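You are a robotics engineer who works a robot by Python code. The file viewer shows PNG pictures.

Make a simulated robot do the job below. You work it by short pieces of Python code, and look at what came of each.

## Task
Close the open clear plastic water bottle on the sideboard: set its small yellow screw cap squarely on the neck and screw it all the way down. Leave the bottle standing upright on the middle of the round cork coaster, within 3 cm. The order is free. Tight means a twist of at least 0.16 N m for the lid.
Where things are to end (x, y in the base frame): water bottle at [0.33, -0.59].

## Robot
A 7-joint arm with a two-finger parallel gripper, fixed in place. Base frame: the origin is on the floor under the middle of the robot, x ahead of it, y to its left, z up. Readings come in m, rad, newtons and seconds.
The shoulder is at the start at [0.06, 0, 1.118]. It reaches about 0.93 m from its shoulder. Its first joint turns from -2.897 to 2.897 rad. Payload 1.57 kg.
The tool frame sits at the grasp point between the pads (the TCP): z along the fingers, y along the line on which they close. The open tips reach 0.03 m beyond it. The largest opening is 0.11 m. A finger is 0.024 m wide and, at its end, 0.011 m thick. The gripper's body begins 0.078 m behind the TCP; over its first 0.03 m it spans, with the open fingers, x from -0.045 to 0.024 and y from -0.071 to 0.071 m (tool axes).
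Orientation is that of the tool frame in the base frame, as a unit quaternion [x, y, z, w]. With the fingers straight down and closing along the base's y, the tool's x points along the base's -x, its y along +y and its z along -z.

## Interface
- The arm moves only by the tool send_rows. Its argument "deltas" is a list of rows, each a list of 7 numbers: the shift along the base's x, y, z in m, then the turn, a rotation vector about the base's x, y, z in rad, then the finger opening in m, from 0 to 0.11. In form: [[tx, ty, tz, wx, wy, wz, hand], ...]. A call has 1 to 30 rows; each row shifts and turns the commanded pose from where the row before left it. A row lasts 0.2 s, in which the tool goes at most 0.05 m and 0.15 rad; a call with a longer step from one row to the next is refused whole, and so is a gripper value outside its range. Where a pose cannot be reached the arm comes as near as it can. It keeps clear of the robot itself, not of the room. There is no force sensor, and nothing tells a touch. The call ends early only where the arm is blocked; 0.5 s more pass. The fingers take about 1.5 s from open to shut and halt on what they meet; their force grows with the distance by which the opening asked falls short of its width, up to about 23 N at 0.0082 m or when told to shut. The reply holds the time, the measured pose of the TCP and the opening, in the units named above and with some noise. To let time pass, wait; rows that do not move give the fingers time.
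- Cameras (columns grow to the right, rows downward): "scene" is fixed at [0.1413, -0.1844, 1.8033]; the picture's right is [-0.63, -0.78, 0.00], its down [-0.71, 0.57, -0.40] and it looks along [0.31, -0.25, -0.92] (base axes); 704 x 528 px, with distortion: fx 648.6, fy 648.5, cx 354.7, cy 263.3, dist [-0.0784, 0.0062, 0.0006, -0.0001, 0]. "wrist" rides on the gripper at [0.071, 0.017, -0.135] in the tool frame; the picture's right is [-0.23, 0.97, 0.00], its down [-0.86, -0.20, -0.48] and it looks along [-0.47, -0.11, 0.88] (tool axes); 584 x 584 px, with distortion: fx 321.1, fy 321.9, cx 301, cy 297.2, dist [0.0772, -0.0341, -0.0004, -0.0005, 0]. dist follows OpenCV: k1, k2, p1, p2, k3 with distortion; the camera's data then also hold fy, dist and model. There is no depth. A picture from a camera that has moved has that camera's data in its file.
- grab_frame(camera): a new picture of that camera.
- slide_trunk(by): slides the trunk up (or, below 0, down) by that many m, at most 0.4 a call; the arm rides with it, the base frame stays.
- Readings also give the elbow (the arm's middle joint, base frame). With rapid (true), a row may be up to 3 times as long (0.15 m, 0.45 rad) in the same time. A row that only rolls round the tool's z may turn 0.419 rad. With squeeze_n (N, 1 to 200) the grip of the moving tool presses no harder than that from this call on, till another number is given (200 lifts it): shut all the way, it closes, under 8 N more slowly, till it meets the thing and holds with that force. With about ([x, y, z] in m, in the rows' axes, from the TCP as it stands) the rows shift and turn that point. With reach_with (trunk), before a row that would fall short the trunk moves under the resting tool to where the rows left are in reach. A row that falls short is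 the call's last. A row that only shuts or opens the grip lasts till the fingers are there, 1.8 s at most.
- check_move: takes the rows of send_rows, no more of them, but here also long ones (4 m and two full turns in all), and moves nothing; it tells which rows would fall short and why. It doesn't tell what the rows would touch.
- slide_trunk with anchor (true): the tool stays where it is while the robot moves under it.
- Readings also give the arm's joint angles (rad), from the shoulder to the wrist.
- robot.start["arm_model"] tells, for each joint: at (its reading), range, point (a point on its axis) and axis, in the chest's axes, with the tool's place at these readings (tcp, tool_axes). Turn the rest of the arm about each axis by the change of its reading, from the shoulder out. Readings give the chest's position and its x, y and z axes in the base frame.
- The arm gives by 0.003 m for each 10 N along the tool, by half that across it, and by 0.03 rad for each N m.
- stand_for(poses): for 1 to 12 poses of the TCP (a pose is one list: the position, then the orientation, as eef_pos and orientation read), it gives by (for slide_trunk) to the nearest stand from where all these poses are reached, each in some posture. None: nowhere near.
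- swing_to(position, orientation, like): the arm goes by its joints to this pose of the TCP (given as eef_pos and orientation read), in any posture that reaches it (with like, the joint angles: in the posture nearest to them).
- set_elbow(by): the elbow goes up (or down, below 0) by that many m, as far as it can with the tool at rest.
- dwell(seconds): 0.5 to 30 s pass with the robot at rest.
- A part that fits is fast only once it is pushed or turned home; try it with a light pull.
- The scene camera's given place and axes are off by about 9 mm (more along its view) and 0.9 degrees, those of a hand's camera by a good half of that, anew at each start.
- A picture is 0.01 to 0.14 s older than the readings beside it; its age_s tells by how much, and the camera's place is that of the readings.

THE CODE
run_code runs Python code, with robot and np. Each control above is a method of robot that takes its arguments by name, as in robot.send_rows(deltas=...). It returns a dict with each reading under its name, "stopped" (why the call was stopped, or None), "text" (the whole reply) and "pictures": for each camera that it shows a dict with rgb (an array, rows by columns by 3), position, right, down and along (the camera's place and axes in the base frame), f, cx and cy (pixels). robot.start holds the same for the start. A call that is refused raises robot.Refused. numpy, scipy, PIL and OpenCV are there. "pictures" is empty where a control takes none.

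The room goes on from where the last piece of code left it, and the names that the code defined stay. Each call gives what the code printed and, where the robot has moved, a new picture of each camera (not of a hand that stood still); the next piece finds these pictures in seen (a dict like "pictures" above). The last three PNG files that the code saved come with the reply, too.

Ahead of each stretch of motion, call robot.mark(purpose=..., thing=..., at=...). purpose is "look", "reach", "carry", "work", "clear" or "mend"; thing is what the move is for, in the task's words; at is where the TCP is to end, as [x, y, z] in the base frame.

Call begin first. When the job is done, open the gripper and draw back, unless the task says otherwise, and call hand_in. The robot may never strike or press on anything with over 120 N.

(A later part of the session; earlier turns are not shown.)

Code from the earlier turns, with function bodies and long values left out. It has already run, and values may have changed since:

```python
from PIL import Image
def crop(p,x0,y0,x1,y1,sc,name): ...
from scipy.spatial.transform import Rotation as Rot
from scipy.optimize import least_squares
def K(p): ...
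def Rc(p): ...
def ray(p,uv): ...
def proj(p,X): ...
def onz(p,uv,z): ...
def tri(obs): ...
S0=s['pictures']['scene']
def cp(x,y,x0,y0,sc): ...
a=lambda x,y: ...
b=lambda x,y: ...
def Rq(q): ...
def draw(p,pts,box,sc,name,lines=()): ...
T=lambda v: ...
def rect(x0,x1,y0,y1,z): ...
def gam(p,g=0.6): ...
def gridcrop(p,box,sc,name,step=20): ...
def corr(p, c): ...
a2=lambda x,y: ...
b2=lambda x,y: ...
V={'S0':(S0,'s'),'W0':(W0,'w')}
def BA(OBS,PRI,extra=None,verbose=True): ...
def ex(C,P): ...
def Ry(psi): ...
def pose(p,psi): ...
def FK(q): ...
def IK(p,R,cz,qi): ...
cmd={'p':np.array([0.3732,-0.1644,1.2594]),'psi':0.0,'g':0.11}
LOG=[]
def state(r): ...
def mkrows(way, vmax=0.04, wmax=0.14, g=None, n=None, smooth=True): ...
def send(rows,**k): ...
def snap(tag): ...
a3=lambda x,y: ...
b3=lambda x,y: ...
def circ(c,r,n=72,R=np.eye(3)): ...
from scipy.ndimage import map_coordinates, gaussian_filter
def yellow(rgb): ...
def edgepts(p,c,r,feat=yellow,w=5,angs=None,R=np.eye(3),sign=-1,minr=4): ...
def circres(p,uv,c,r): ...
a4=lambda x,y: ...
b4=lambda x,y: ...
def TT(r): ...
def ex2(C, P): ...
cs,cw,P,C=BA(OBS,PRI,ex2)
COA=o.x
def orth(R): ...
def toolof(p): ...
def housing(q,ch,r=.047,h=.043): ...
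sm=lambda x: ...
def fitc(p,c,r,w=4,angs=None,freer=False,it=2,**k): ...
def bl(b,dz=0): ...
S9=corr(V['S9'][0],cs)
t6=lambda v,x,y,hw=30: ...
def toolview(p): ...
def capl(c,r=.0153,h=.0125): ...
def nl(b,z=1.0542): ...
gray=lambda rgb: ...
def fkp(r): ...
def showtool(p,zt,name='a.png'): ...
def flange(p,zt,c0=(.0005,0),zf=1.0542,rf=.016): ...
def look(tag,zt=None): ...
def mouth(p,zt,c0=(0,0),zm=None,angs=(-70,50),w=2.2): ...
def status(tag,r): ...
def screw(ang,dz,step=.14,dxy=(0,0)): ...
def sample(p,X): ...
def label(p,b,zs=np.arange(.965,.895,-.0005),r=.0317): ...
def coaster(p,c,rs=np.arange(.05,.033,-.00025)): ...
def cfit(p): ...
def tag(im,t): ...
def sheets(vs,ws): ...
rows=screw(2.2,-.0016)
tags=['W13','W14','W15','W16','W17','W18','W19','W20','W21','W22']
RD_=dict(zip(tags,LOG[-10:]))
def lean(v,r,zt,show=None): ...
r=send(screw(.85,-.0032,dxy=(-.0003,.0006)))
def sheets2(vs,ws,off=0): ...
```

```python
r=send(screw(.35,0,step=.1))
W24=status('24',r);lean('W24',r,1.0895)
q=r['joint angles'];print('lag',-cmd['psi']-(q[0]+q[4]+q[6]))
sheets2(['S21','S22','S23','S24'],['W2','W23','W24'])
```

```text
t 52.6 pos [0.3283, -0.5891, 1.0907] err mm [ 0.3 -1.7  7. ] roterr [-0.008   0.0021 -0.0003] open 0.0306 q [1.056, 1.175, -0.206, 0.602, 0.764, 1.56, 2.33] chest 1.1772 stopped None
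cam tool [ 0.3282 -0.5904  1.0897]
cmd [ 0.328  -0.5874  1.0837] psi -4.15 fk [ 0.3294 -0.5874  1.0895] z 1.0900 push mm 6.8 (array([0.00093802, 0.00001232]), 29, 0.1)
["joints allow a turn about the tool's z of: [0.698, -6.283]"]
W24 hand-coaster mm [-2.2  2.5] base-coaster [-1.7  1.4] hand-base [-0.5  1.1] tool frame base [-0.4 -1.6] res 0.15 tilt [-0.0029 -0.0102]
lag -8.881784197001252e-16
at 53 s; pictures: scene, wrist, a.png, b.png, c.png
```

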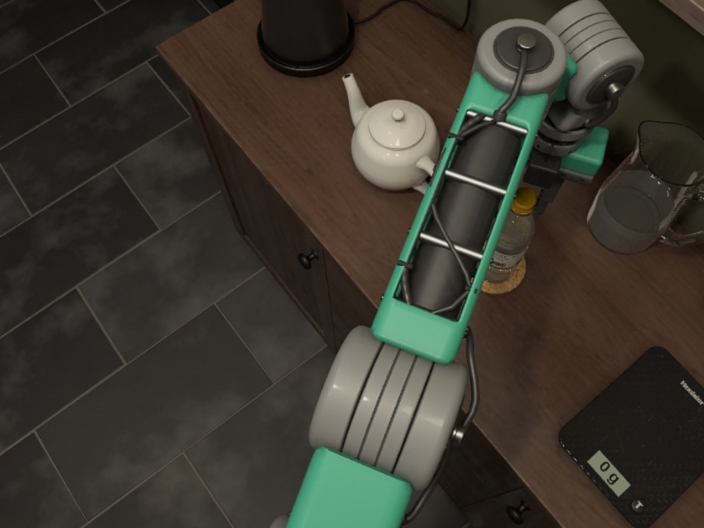

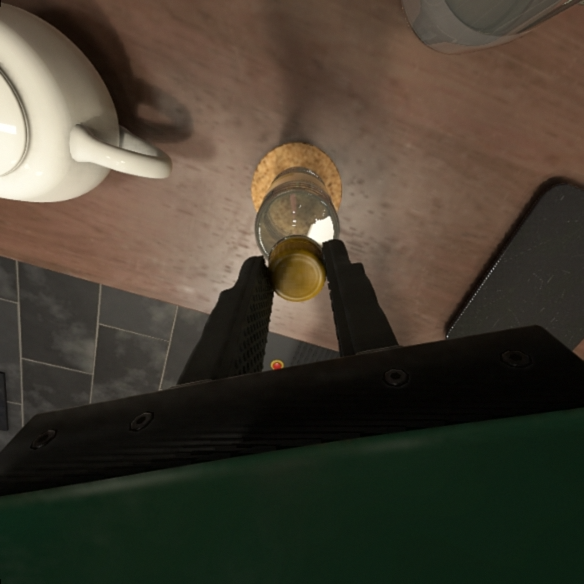

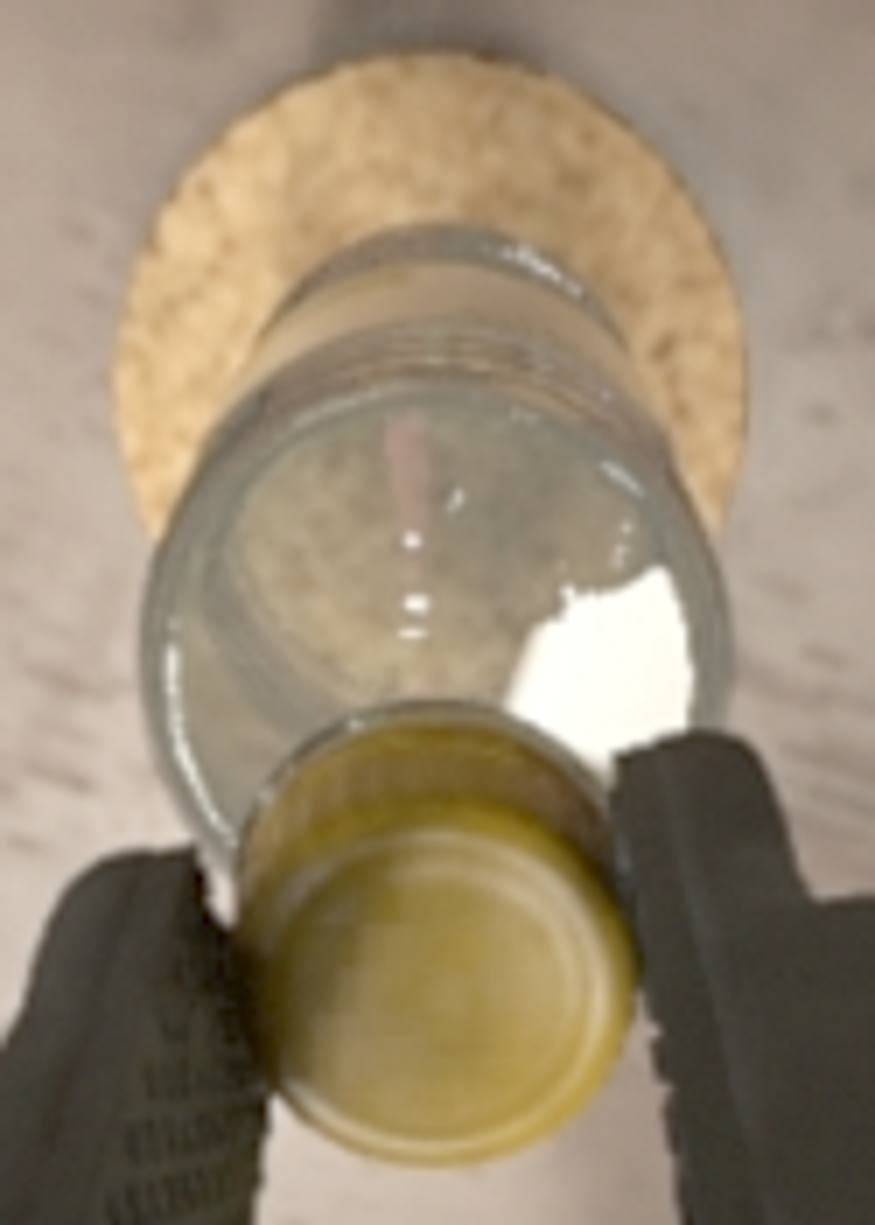

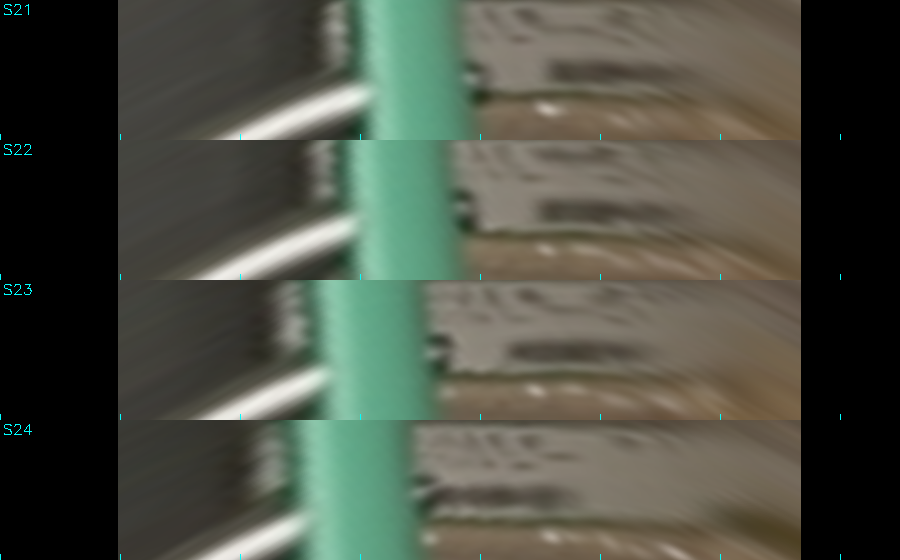

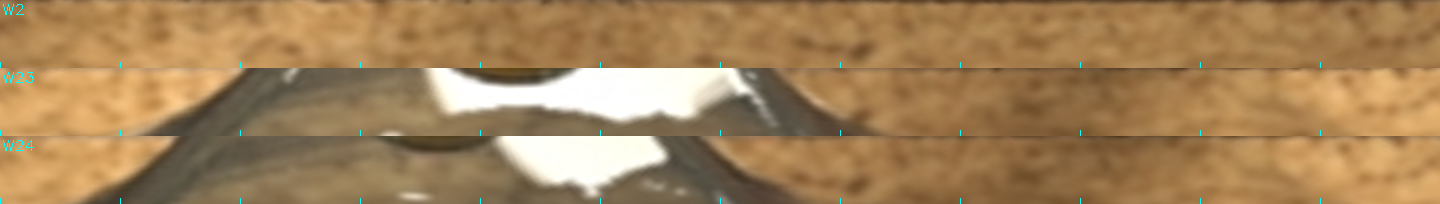

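```python
tags=['W13','W14','W15','W16','W17','W18','W19','W20','W21','W22','W23','W24']
RD_=dict(zip(tags,LOG[-12:]));PS=dict(zip(tags,[1.77,1.77,.8,.8,.8,.8,.8,.8,-.75,-2.95,-3.8,-4.15]))
for v in tags:
    r=RD_[v];Rn=Ry(PS[v]);e=lambda R:Rot.from_matrix(R@Rn.T).as_rotvec().round(4)
    print(v,'eef',e(Rq(r['orientation'])),'fk',e(FK(np.array(r['joint angles']))[1]),'cam',e(toolof(V[v][0])[1]),r['joint angles'])
print(LOG[-1]['text'])
```

```text
W13 eef [0.0013 0.0015 0.0018] fk [0.0004 0.0003 0.0019] cam [-0.0014  0.0007  0.0002] [1.145, 0.88, 0.332, 0.316, -0.002, 1.614, -2.915]
W14 eef [-0.0028 -0.0003  0.0006] fk [-0.0023 -0.0009  0.0009] cam [-0.0036 -0.0006  0.0033] [1.145, 0.876, 0.346, 0.325, -0.005, 1.592, -2.911]
W15 eef [-0.0003 -0.0045 -0.0007] fk [ 0.0008 -0.0041 -0.0011] cam [ 0.0022 -0.0025 -0.0011] [1.105, 0.942, 0.197, 0.419, 0.34, 1.583, -2.244]
W16 eef [ 0.0008 -0.0018 -0.0007] fk [ 0.0002 -0.0021 -0.0031] cam [ 0.0031 -0.0008 -0.0009] [1.112, 0.965, 0.101, 0.497, 0.278, 1.578, -2.187]
W17 eef [ 0.0008 -0.0018 -0.0007] fk [ 0.0019 -0.001  -0.0011] cam [ 0.003   0.0012 -0.0029] [1.105, 0.906, 0.223, 0.438, 0.34, 1.576, -2.244]
W18 eef [ 0.0008 -0.0018 -0.0007] fk [ 0.0019 -0.0009 -0.0011] cam [ 0.0034  0.0019 -0.0013] [1.103, 0.923, 0.22, 0.424, 0.337, 1.576, -2.239]
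W19 eef [ 0.0008 -0.0018 -0.0007] fk [ 0.0028 -0.0006 -0.0021] cam [ 0.0043  0.0013 -0.0026] [1.101, 0.92, 0.257, 0.391, 0.354, 1.576, -2.253]
W20 eef [-0.0029 -0.0034 -0.0033] fk [-0.0008 -0.0025 -0.0021] cam [ 0.0002 -0.0019 -0.0007] [1.101, 0.908, 0.291, 0.365, 0.37, 1.576, -2.269]
W21 eef [-0.0007 -0.0019  0.0046] fk [-0.0019 -0.0026  0.0039] cam [-0.0013 -0.004   0.0034] [1.065, 1.079, -0.024, 0.511, 0.695, 1.573, -1.014]
W22 eef [-0.004  -0.0004  0.0048] fk [-0.0041 -0.0009  0.0009] cam [-0.0079 -0.0046  0.0032] [1.065, 1.173, -0.197, 0.592, 0.716, 1.569, 1.168]
W23 eef [-0.0082  0.0007  0.0067] fk [-0.0072  0.0013  0.0059] cam [-0.0115  0.0027  0.0062] [1.059, 1.176, -0.206, 0.6, 0.74, 1.564, 1.995]
W24 eef [-0.008   0.0021 -0.0003] fk [-0.0102  0.0029 -0.0001] cam [-0.0127  0.0041 -0.0006] [1.056, 1.175, -0.206, 0.602, 0.764, 1.56, 2.33]
time_s: 52.6
eef_pos: [0.3283, -0.5891, 1.0907]
orientation: [0.875, -0.483, 0.001, 0.004]
opening: 0.0306
joint angles: [1.056, 1.175, -0.206, 0.602, 0.764, 1.56, 2.33]
elbow: [0.2053, -0.2535, 1.2959]
joints allow a turn about the tool's z of: [0.698, -6.283]
trunk travel left (down, up): [-0.584, 0.006]
chest position: [0.0002, 0.001, 1.1772]
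chest axes: [[1.0, -0.0001, 0.0005], [0.0001, 1.0, -0.0005], [-0.0005, 0.0005, 1.0]]
at 53 s; pictures: none, as the robot has not moved
```

```python
def armmask(p):
    x=p['rgb'].astype(float);g=(x[...,1]-x[...,0]>35)&(x[...,2]>x[...,0]+10)
    g[:, :440]=0;g[:170]=0;g[320:]=0
    m=np.zeros(g.shape,bool)
    for y in range(170,320):
        i=np.nonzero(g[y,:545])[0]
        if len(i): m[y,:i.max()+5]=1
    return m
def reg(ref,tgt,b0,az=(95,175),zs=(.912,.968),yaws=np.arange(-60,10,3)):
    A=np.radians(np.arange(*az,1.));Z=np.arange(*zs,.001);A,Z=[x.ravel() for x in np.meshgrid(A,Z)]
    def smp(p,G,M,b,yaw):
        uv=proj(p,np.c_[b[0]+.0317*np.cos(A+yaw),b[1]+.0317*np.sin(A+yaw),Z])
        return map_coordinates(G,[uv[:,1],uv[:,0]],order=1),map_coordinates(M,[uv[:,1],uv[:,0]],order=1)<.01
    Gr,Gt=[gaussian_filter(gray(p['rgb']),.5) for p in(ref,tgt)];Mr,Mt=[armmask(p).astype(float) for p in(ref,tgt)]
    vr,mr=smp(ref,Gr,Mr,b0,0)
    def cost(x,ret=False):
        vt,mt=smp(tgt,Gt,Mt,b0+x[:2]*1e-3,np.radians(x[2]));m=mr&mt&(np.degrees(A)+x[2]>55)
        return 1-np.corrcoef(vr[m],vt[m])[0,1] if m.sum()>600 else 2
    from scipy.optimize import minimize
    best=sorted([(cost(np.array([dx,dy,y])),dx,dy,y) for y in yaws for dx in(-2,0,2) for dy in(-2,0,2)])[:3]
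    o=min([minimize(cost,np.array(b_[1:],float),method='Nelder-Mead',options=dict(initial_simplex=np.array(b_[1:],float)+np.vstack([np.zeros(3),np.diag([1,1,2.])]),xatol=.02)) for b_ in best],key=lambda o:o.fun)
    return o.x.round(2),round(o.fun,3)
for v in['S21','S22','S23','S24']: print(v,reg(C['S9'],C[v],np.array([.3266,-.5918])))
print(reg(C['S22'],C['S23'],np.array([.3272,-.5905])),reg(C['S23'],C['S24'],np.array([.3272,-.5905])))
Image.fromarray(np.hstack([np.array(Image.fromarray(gam(C[v],.7)['rgb']).crop((475,180,555,300)).resize((480,720),Image.BICUBIC)) for v in['S21','S22','S23','S24']])).save('a.png')
```

```text
S21 (array([ 0.51,  0.07, -4.19]), 0.072)
S22 (array([ 0.69, -0.01, -8.51]), 0.079)
S23 (array([  1.7 ,   1.47, -12.44]), 0.081)
S24 (array([  3.01,   3.42, -32.25]), 0.057)
(array([ 0.79,  1.11, -4.53]), 0.078) (array([  0.54,   2.02, -16.93]), 0.117)
at 53 s; pictures: a.png
```

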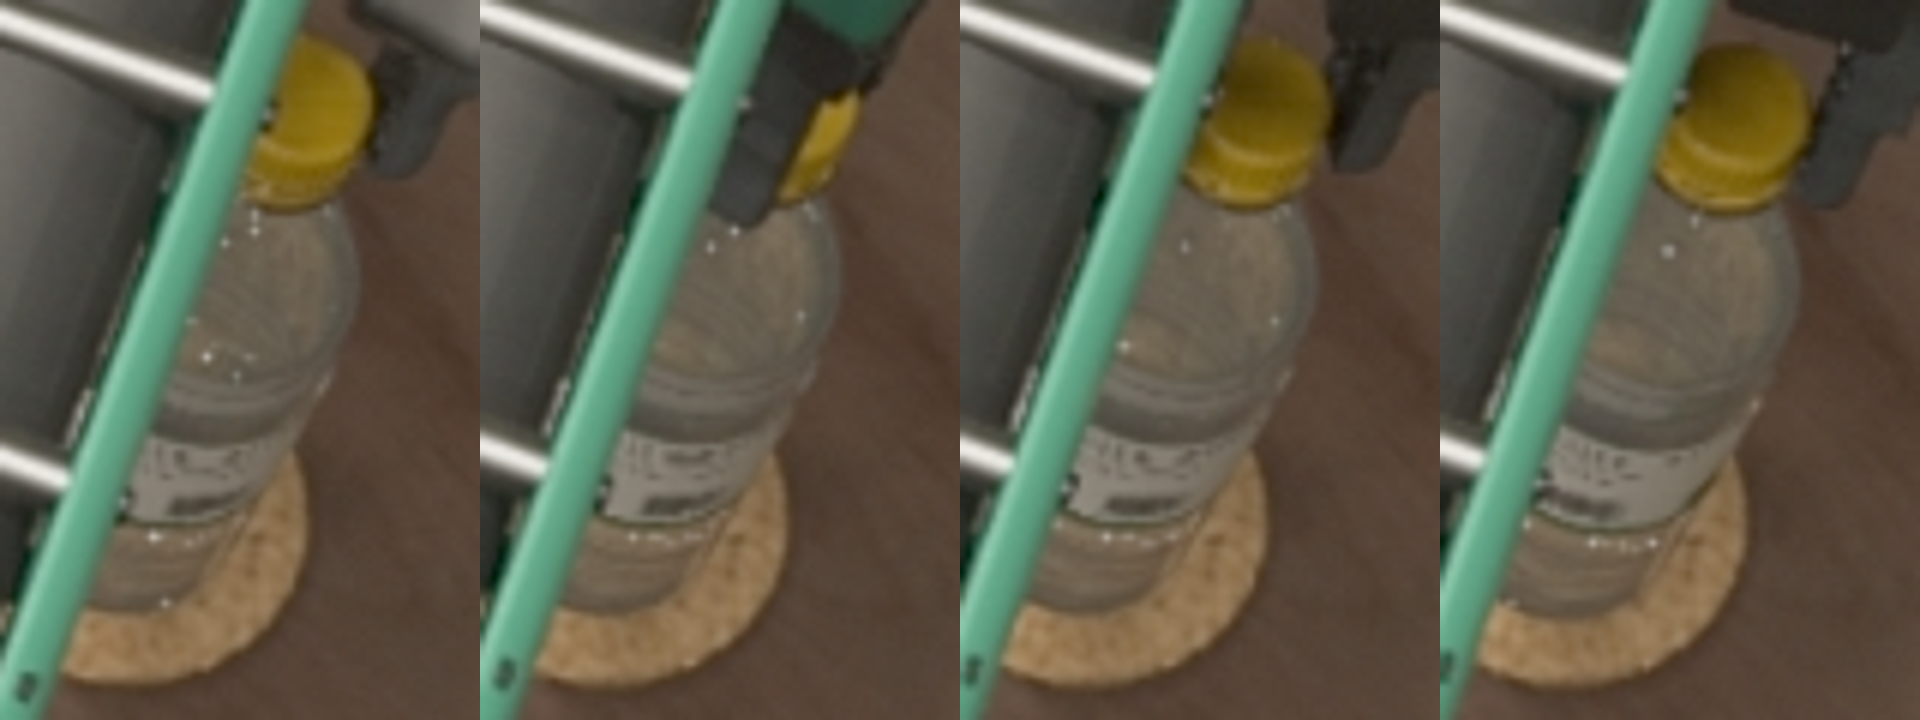

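```python
rows=[[0,0,-.0015,0,0,-.02,0],[0,0,-.0013,0,0,-.04,0]]+[[0,0,0,0,0,-.06,0]]*5+[[0,0,0,0,0,-.04,0]]
print(robot.check_move(deltas=rows)['text'])
r=send(rows)
W25=status('25',r);lean('W25',r,1.0895)
Rn=Ry(cmd['psi']);e=lambda R:Rot.from_matrix(R@Rn.T).as_rotvec().round(4)
print('eef',e(Rq(r['orientation'])),'fk',e(FK(np.array(r['joint angles']))[1]),'cam',e(toolof(V['W25'][0])[1]))
sheets2(['S22','S23','S24','S25'],['W2','W24','W25'])
```

```text
every row is in reach
t 54.5 pos [0.3285, -0.589, 1.0906] err mm [ 0.5 -1.6  9.7] roterr [-0.0133  0.006   0.0133] open 0.0306 q [1.056, 1.175, -0.209, 0.607, 0.764, 1.557, 2.717] chest 1.1772 stopped None
cam tool [ 0.327  -0.5879  1.0908]
cmd [ 0.328  -0.5874  1.0809] psi -4.55 fk [ 0.3291 -0.5872  1.0893] z 1.0902 push mm 9.8 (array([0.00098856, 0.00010242]), 30, 0.12)
["joints allow a turn about the tool's z of: [0.349, -6.283]"]
W25 hand-coaster mm [-2.2  2.5] base-coaster [-1.5  0.7] hand-base [-0.6  1.8] tool frame base [-0.4 -1.8] res 0.14 tilt [-0.0046 -0.0113]
eef [-0.0133  0.006   0.0133] fk [-0.0113  0.0047  0.0129] cam [-0.0133  0.0068  0.0124]
at 54 s; pictures: scene, wrist, a.png, b.png, c.png
```

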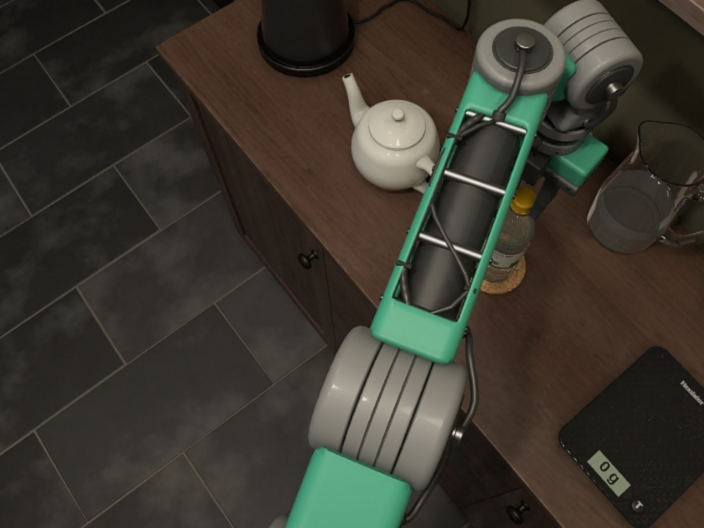

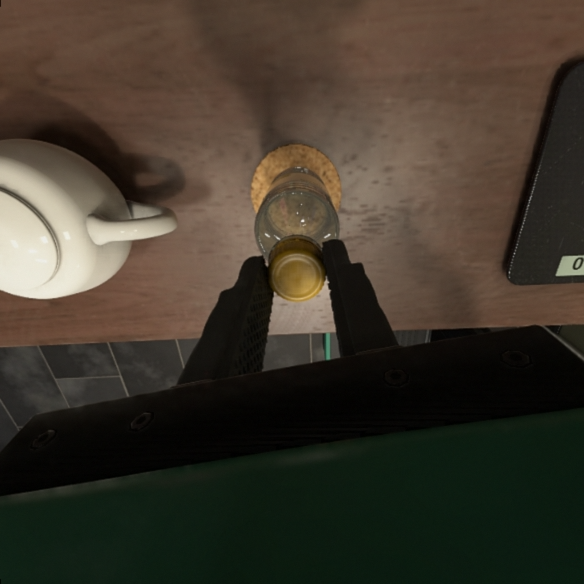

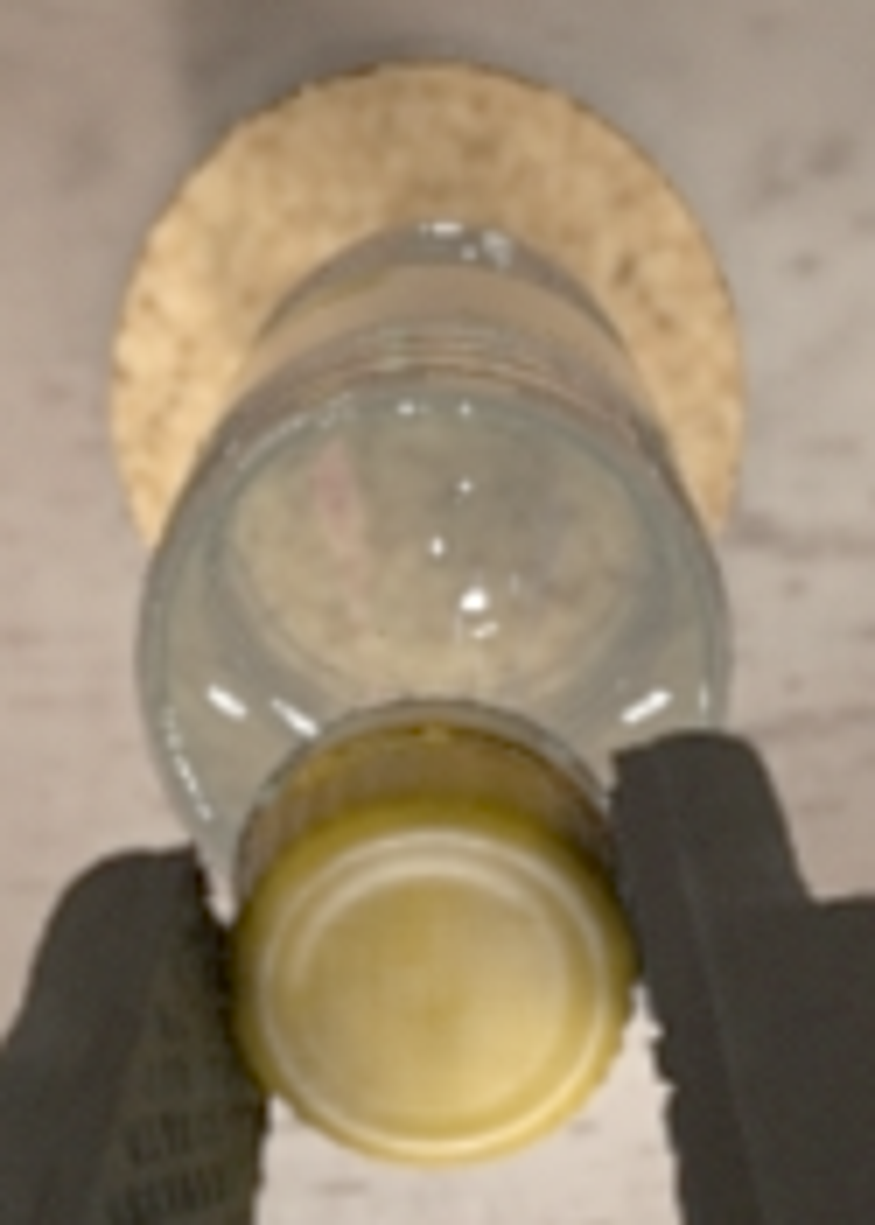

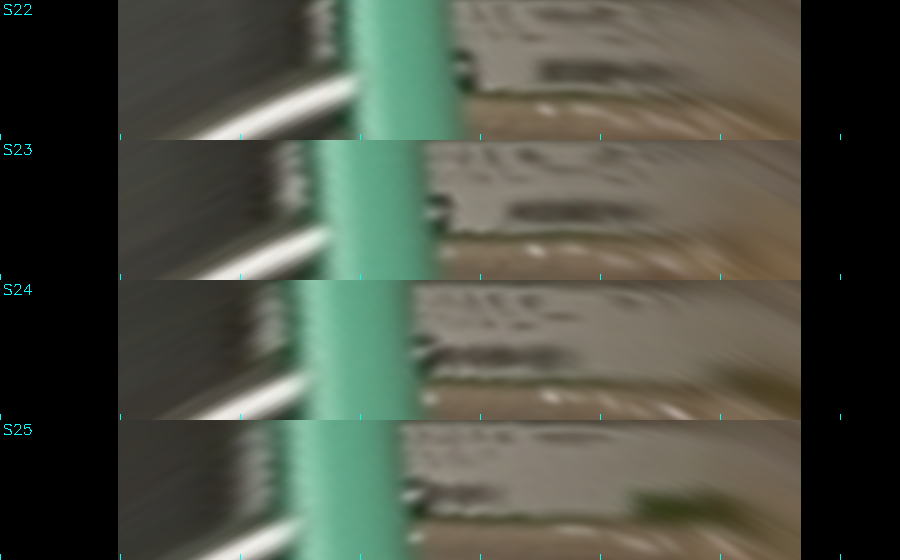

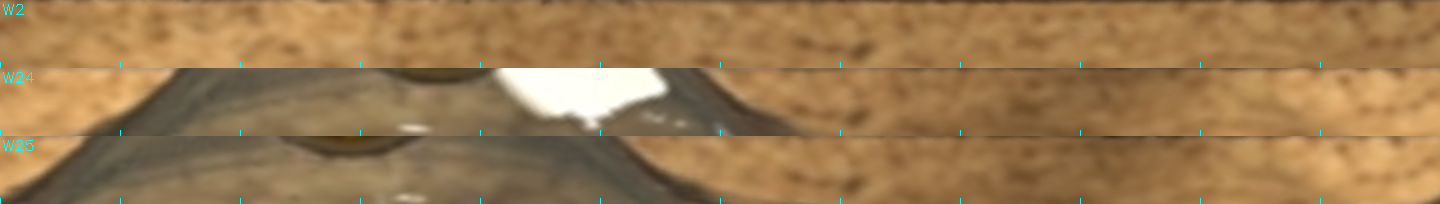

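```python
robot.mark(purpose='clear',thing='water bottle',at=[.365,-.44,1.18])
r=send([[0,0,z,0,0,0,0] for z in(.002,.003,.0025,.0015)]+[[0,0,0,0,0,0,.06]])
W26=status('26',r)
print('eef',e(Rq(r['orientation'])),'fk',e(FK(np.array(r['joint angles']))[1]),'cam',e(toolof(V['W26'][0])[1]))
sheets2(['S24','S25','S26'],['W2','W25','W26'])
```

```text
t 56.2 pos [0.3295, -0.5875, 1.0892] err mm [ 1.5 -0.1 -0.7] roterr [0.0041 0.0018 0.0018] open 0.0595 q [1.063, 1.175, -0.209, 0.609, 0.716, 1.573, 2.77] chest 1.1774 stopped None
cam tool [ 0.3295 -0.5878  1.0886]
cmd [ 0.328  -0.5874  1.0899] psi -4.55 fk [ 0.3288 -0.5871  1.0887] z 1.0888 push mm -0.6 (array([0.00179729, 0.00044688]), 30, 0.13)
["joints allow a turn about the tool's z of: [0.175, -6.283]"]
eef [0.0041 0.0018 0.0018] fk [0.0059 0.0017 0.0009] cam [0.0037 0.0037 0.0008]
at 56 s; pictures: scene, wrist, a.png, b.png, c.png
```

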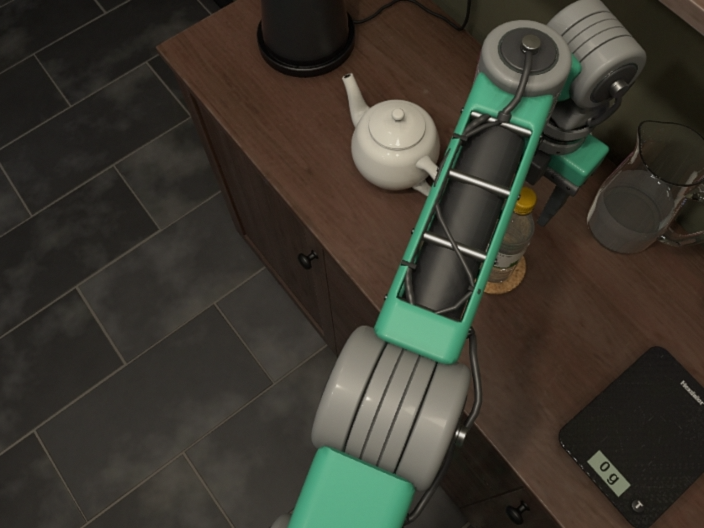

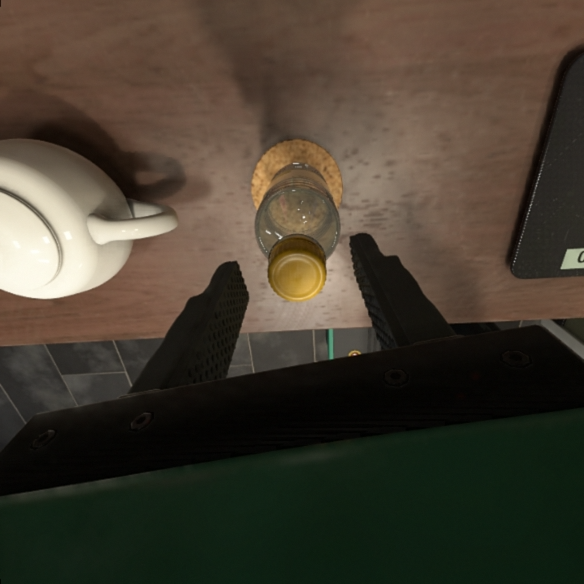

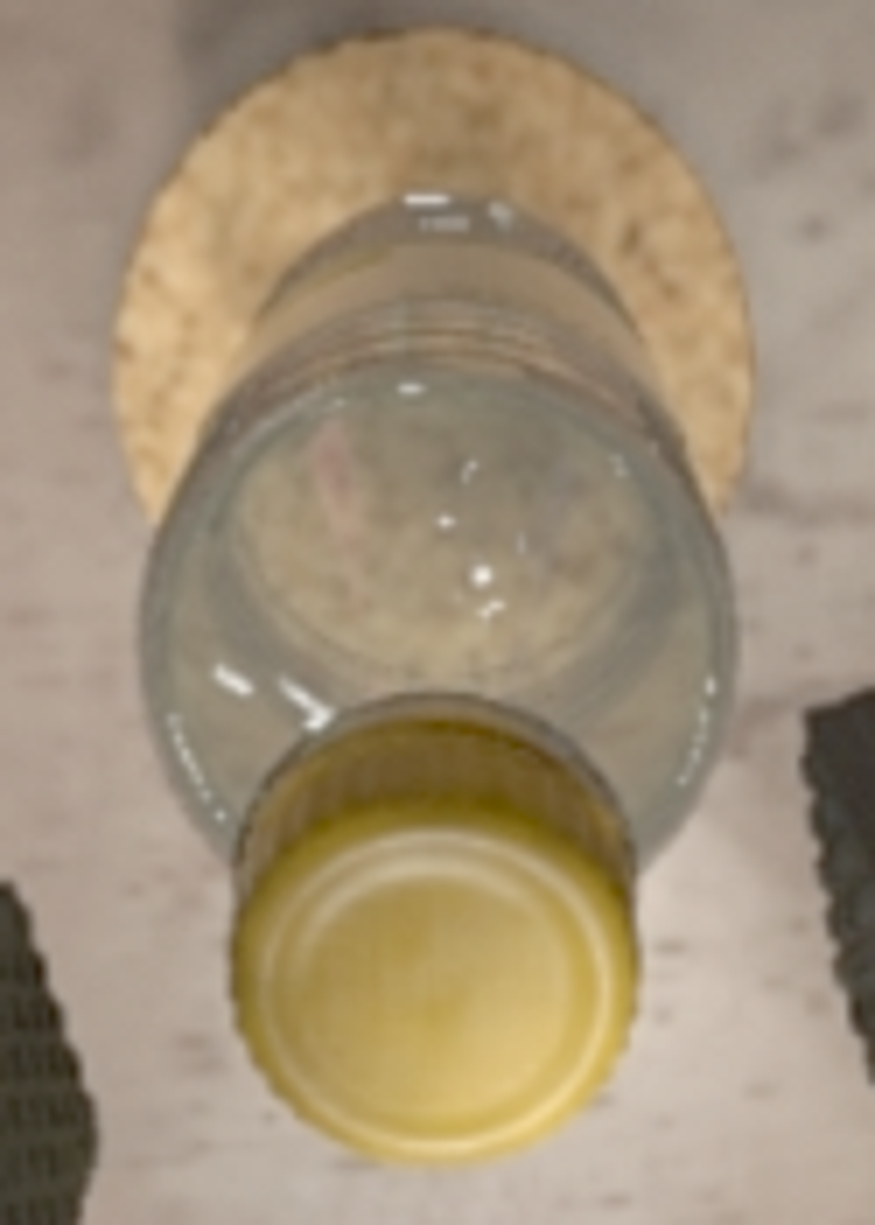

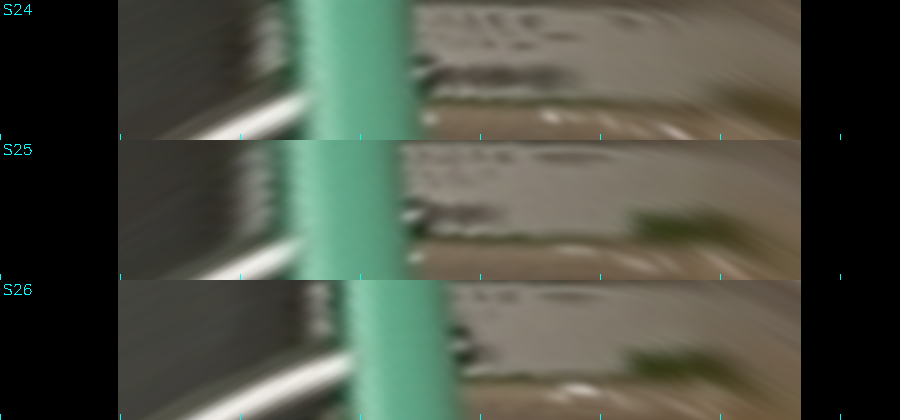

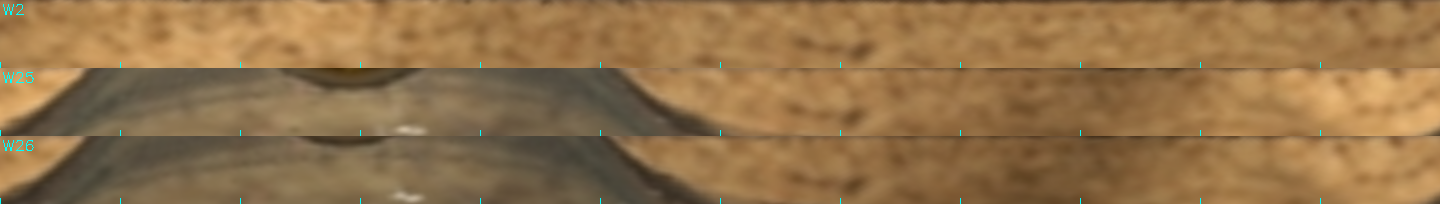

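```python
rows=mkrows([(.329,-.584,1.115,cmd['psi']),(.338,-.545,1.15,cmd['psi']),(.365,-.42,1.19,cmd['psi']+.15)],g=.06,vmax=.035)
print((cmd['p']+np.cumsum(np.array(rows)[:,:3],0)).round(3));print(robot.check_move(deltas=rows)['text'])
r=send(rows)
o=snap('27');S27=corr(o['scene'],cs)
bf=np.array([.3275,-.589])
draw(gam(S27,.7),[],(455,175,555,305),8,'a.png',[(circ(COA[:3],COA[3]),(255,0,0)),(circ([*bf,.858],.030),(0,0,255)),(circ([*bf,1.069],.0155),(0,255,0))])
Image.fromarray(np.hstack([np.array(Image.fromarray(gam(p,.7)['rgb']).crop((503,178,545,225)).resize((672,752),Image.BICUBIC)) for p in(S9,S27)])).save('b.png')
d=np.abs(gaussian_filter(gray(S27['rgb']),1)-gaussian_filter(gray(S0['rgb']),1));Image.fromarray(np.clip(d*6,0,255).astype(np.uint8)).save('c.png')
```

```text
[[ 0.328 -0.587  1.101]
 [ 0.33  -0.582  1.121]
 [ 0.335 -0.56   1.141]
 [ 0.34  -0.534  1.156]
 [ 0.346 -0.509  1.168]
 [ 0.352 -0.482  1.178]
 [ 0.358 -0.454  1.186]
 [ 0.363 -0.431  1.189]
 [ 0.365 -0.42   1.19 ]]
every row is in reach
t 58.6 pos [0.3663, -0.4202, 1.1905] err mm [ 1.3 -0.2  0.5] roterr [ 0.0016 -0.0012  0.003 ] open 0.0595 q [0.798, 0.628, -0.082, 1.025, 1.351, 1.573, 2.248] chest 1.1555 stopped None
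at 59 s; pictures: scene, wrist, a.png, b.png, c.png
```

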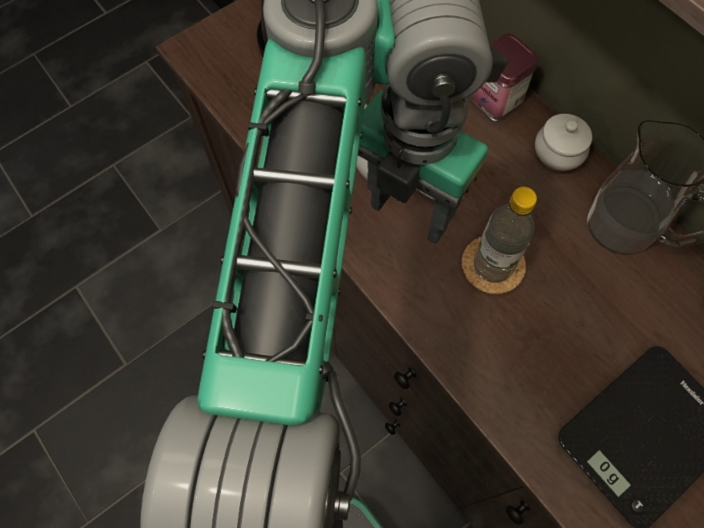

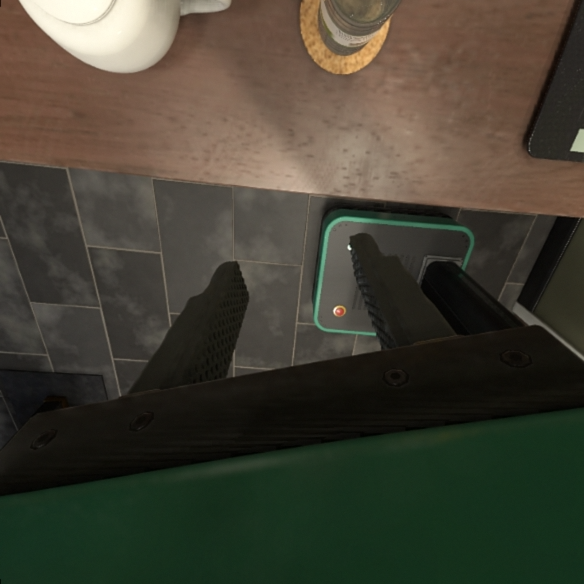

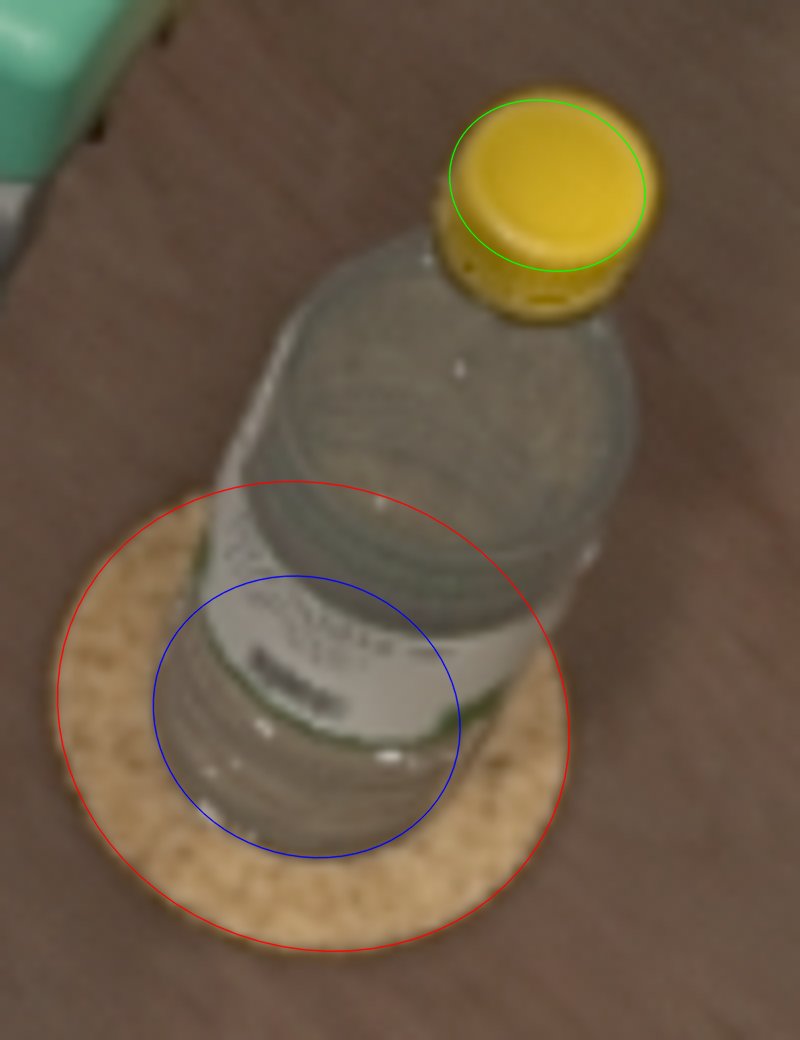

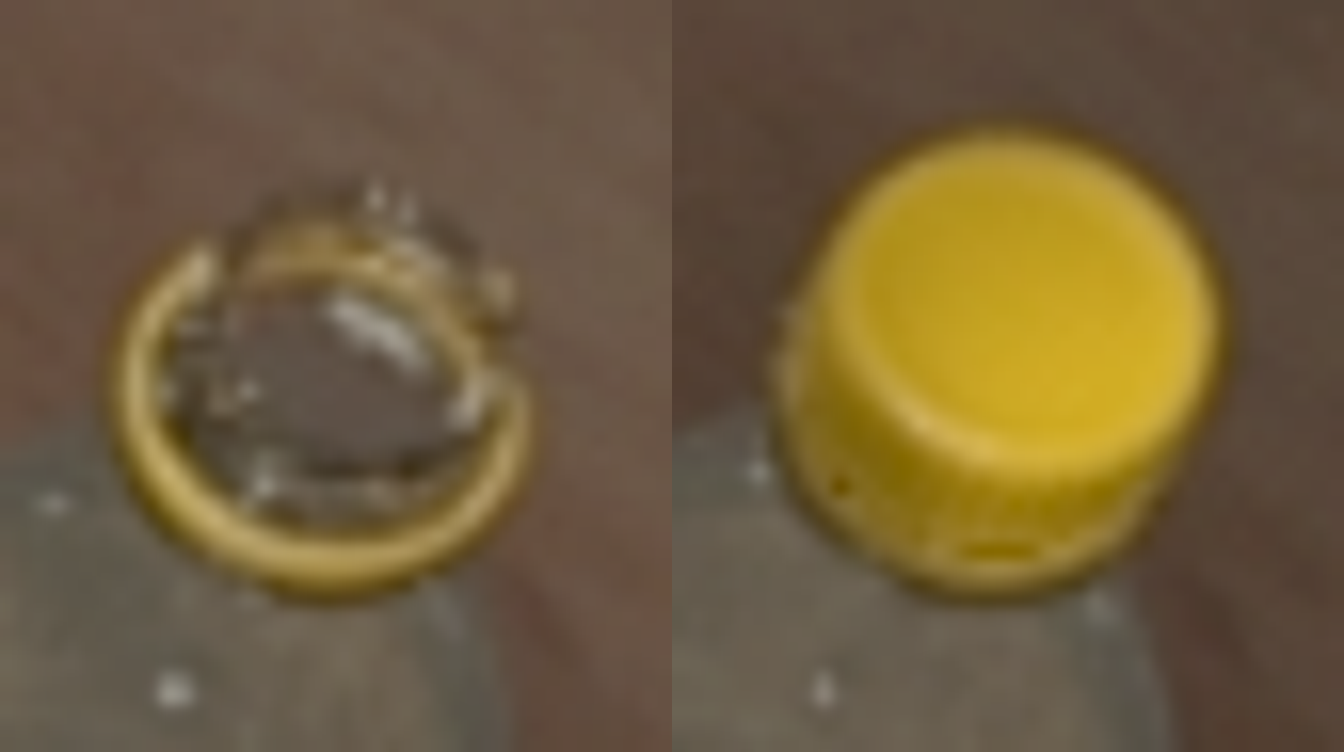

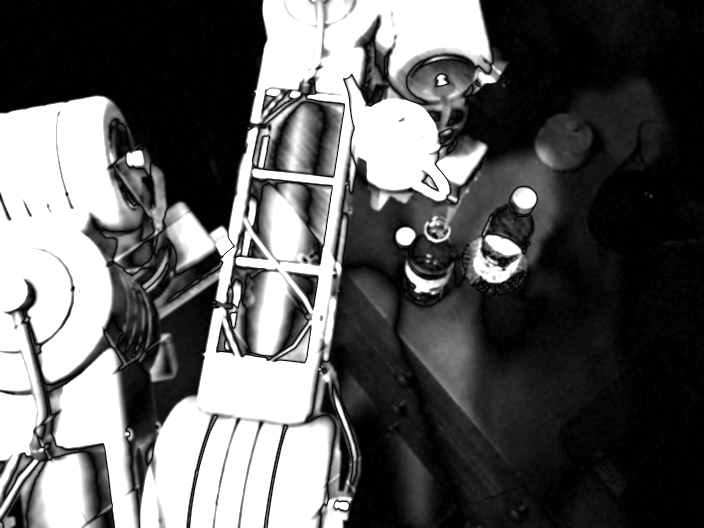

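Request:
hand_in()

```text
Handed in.
```

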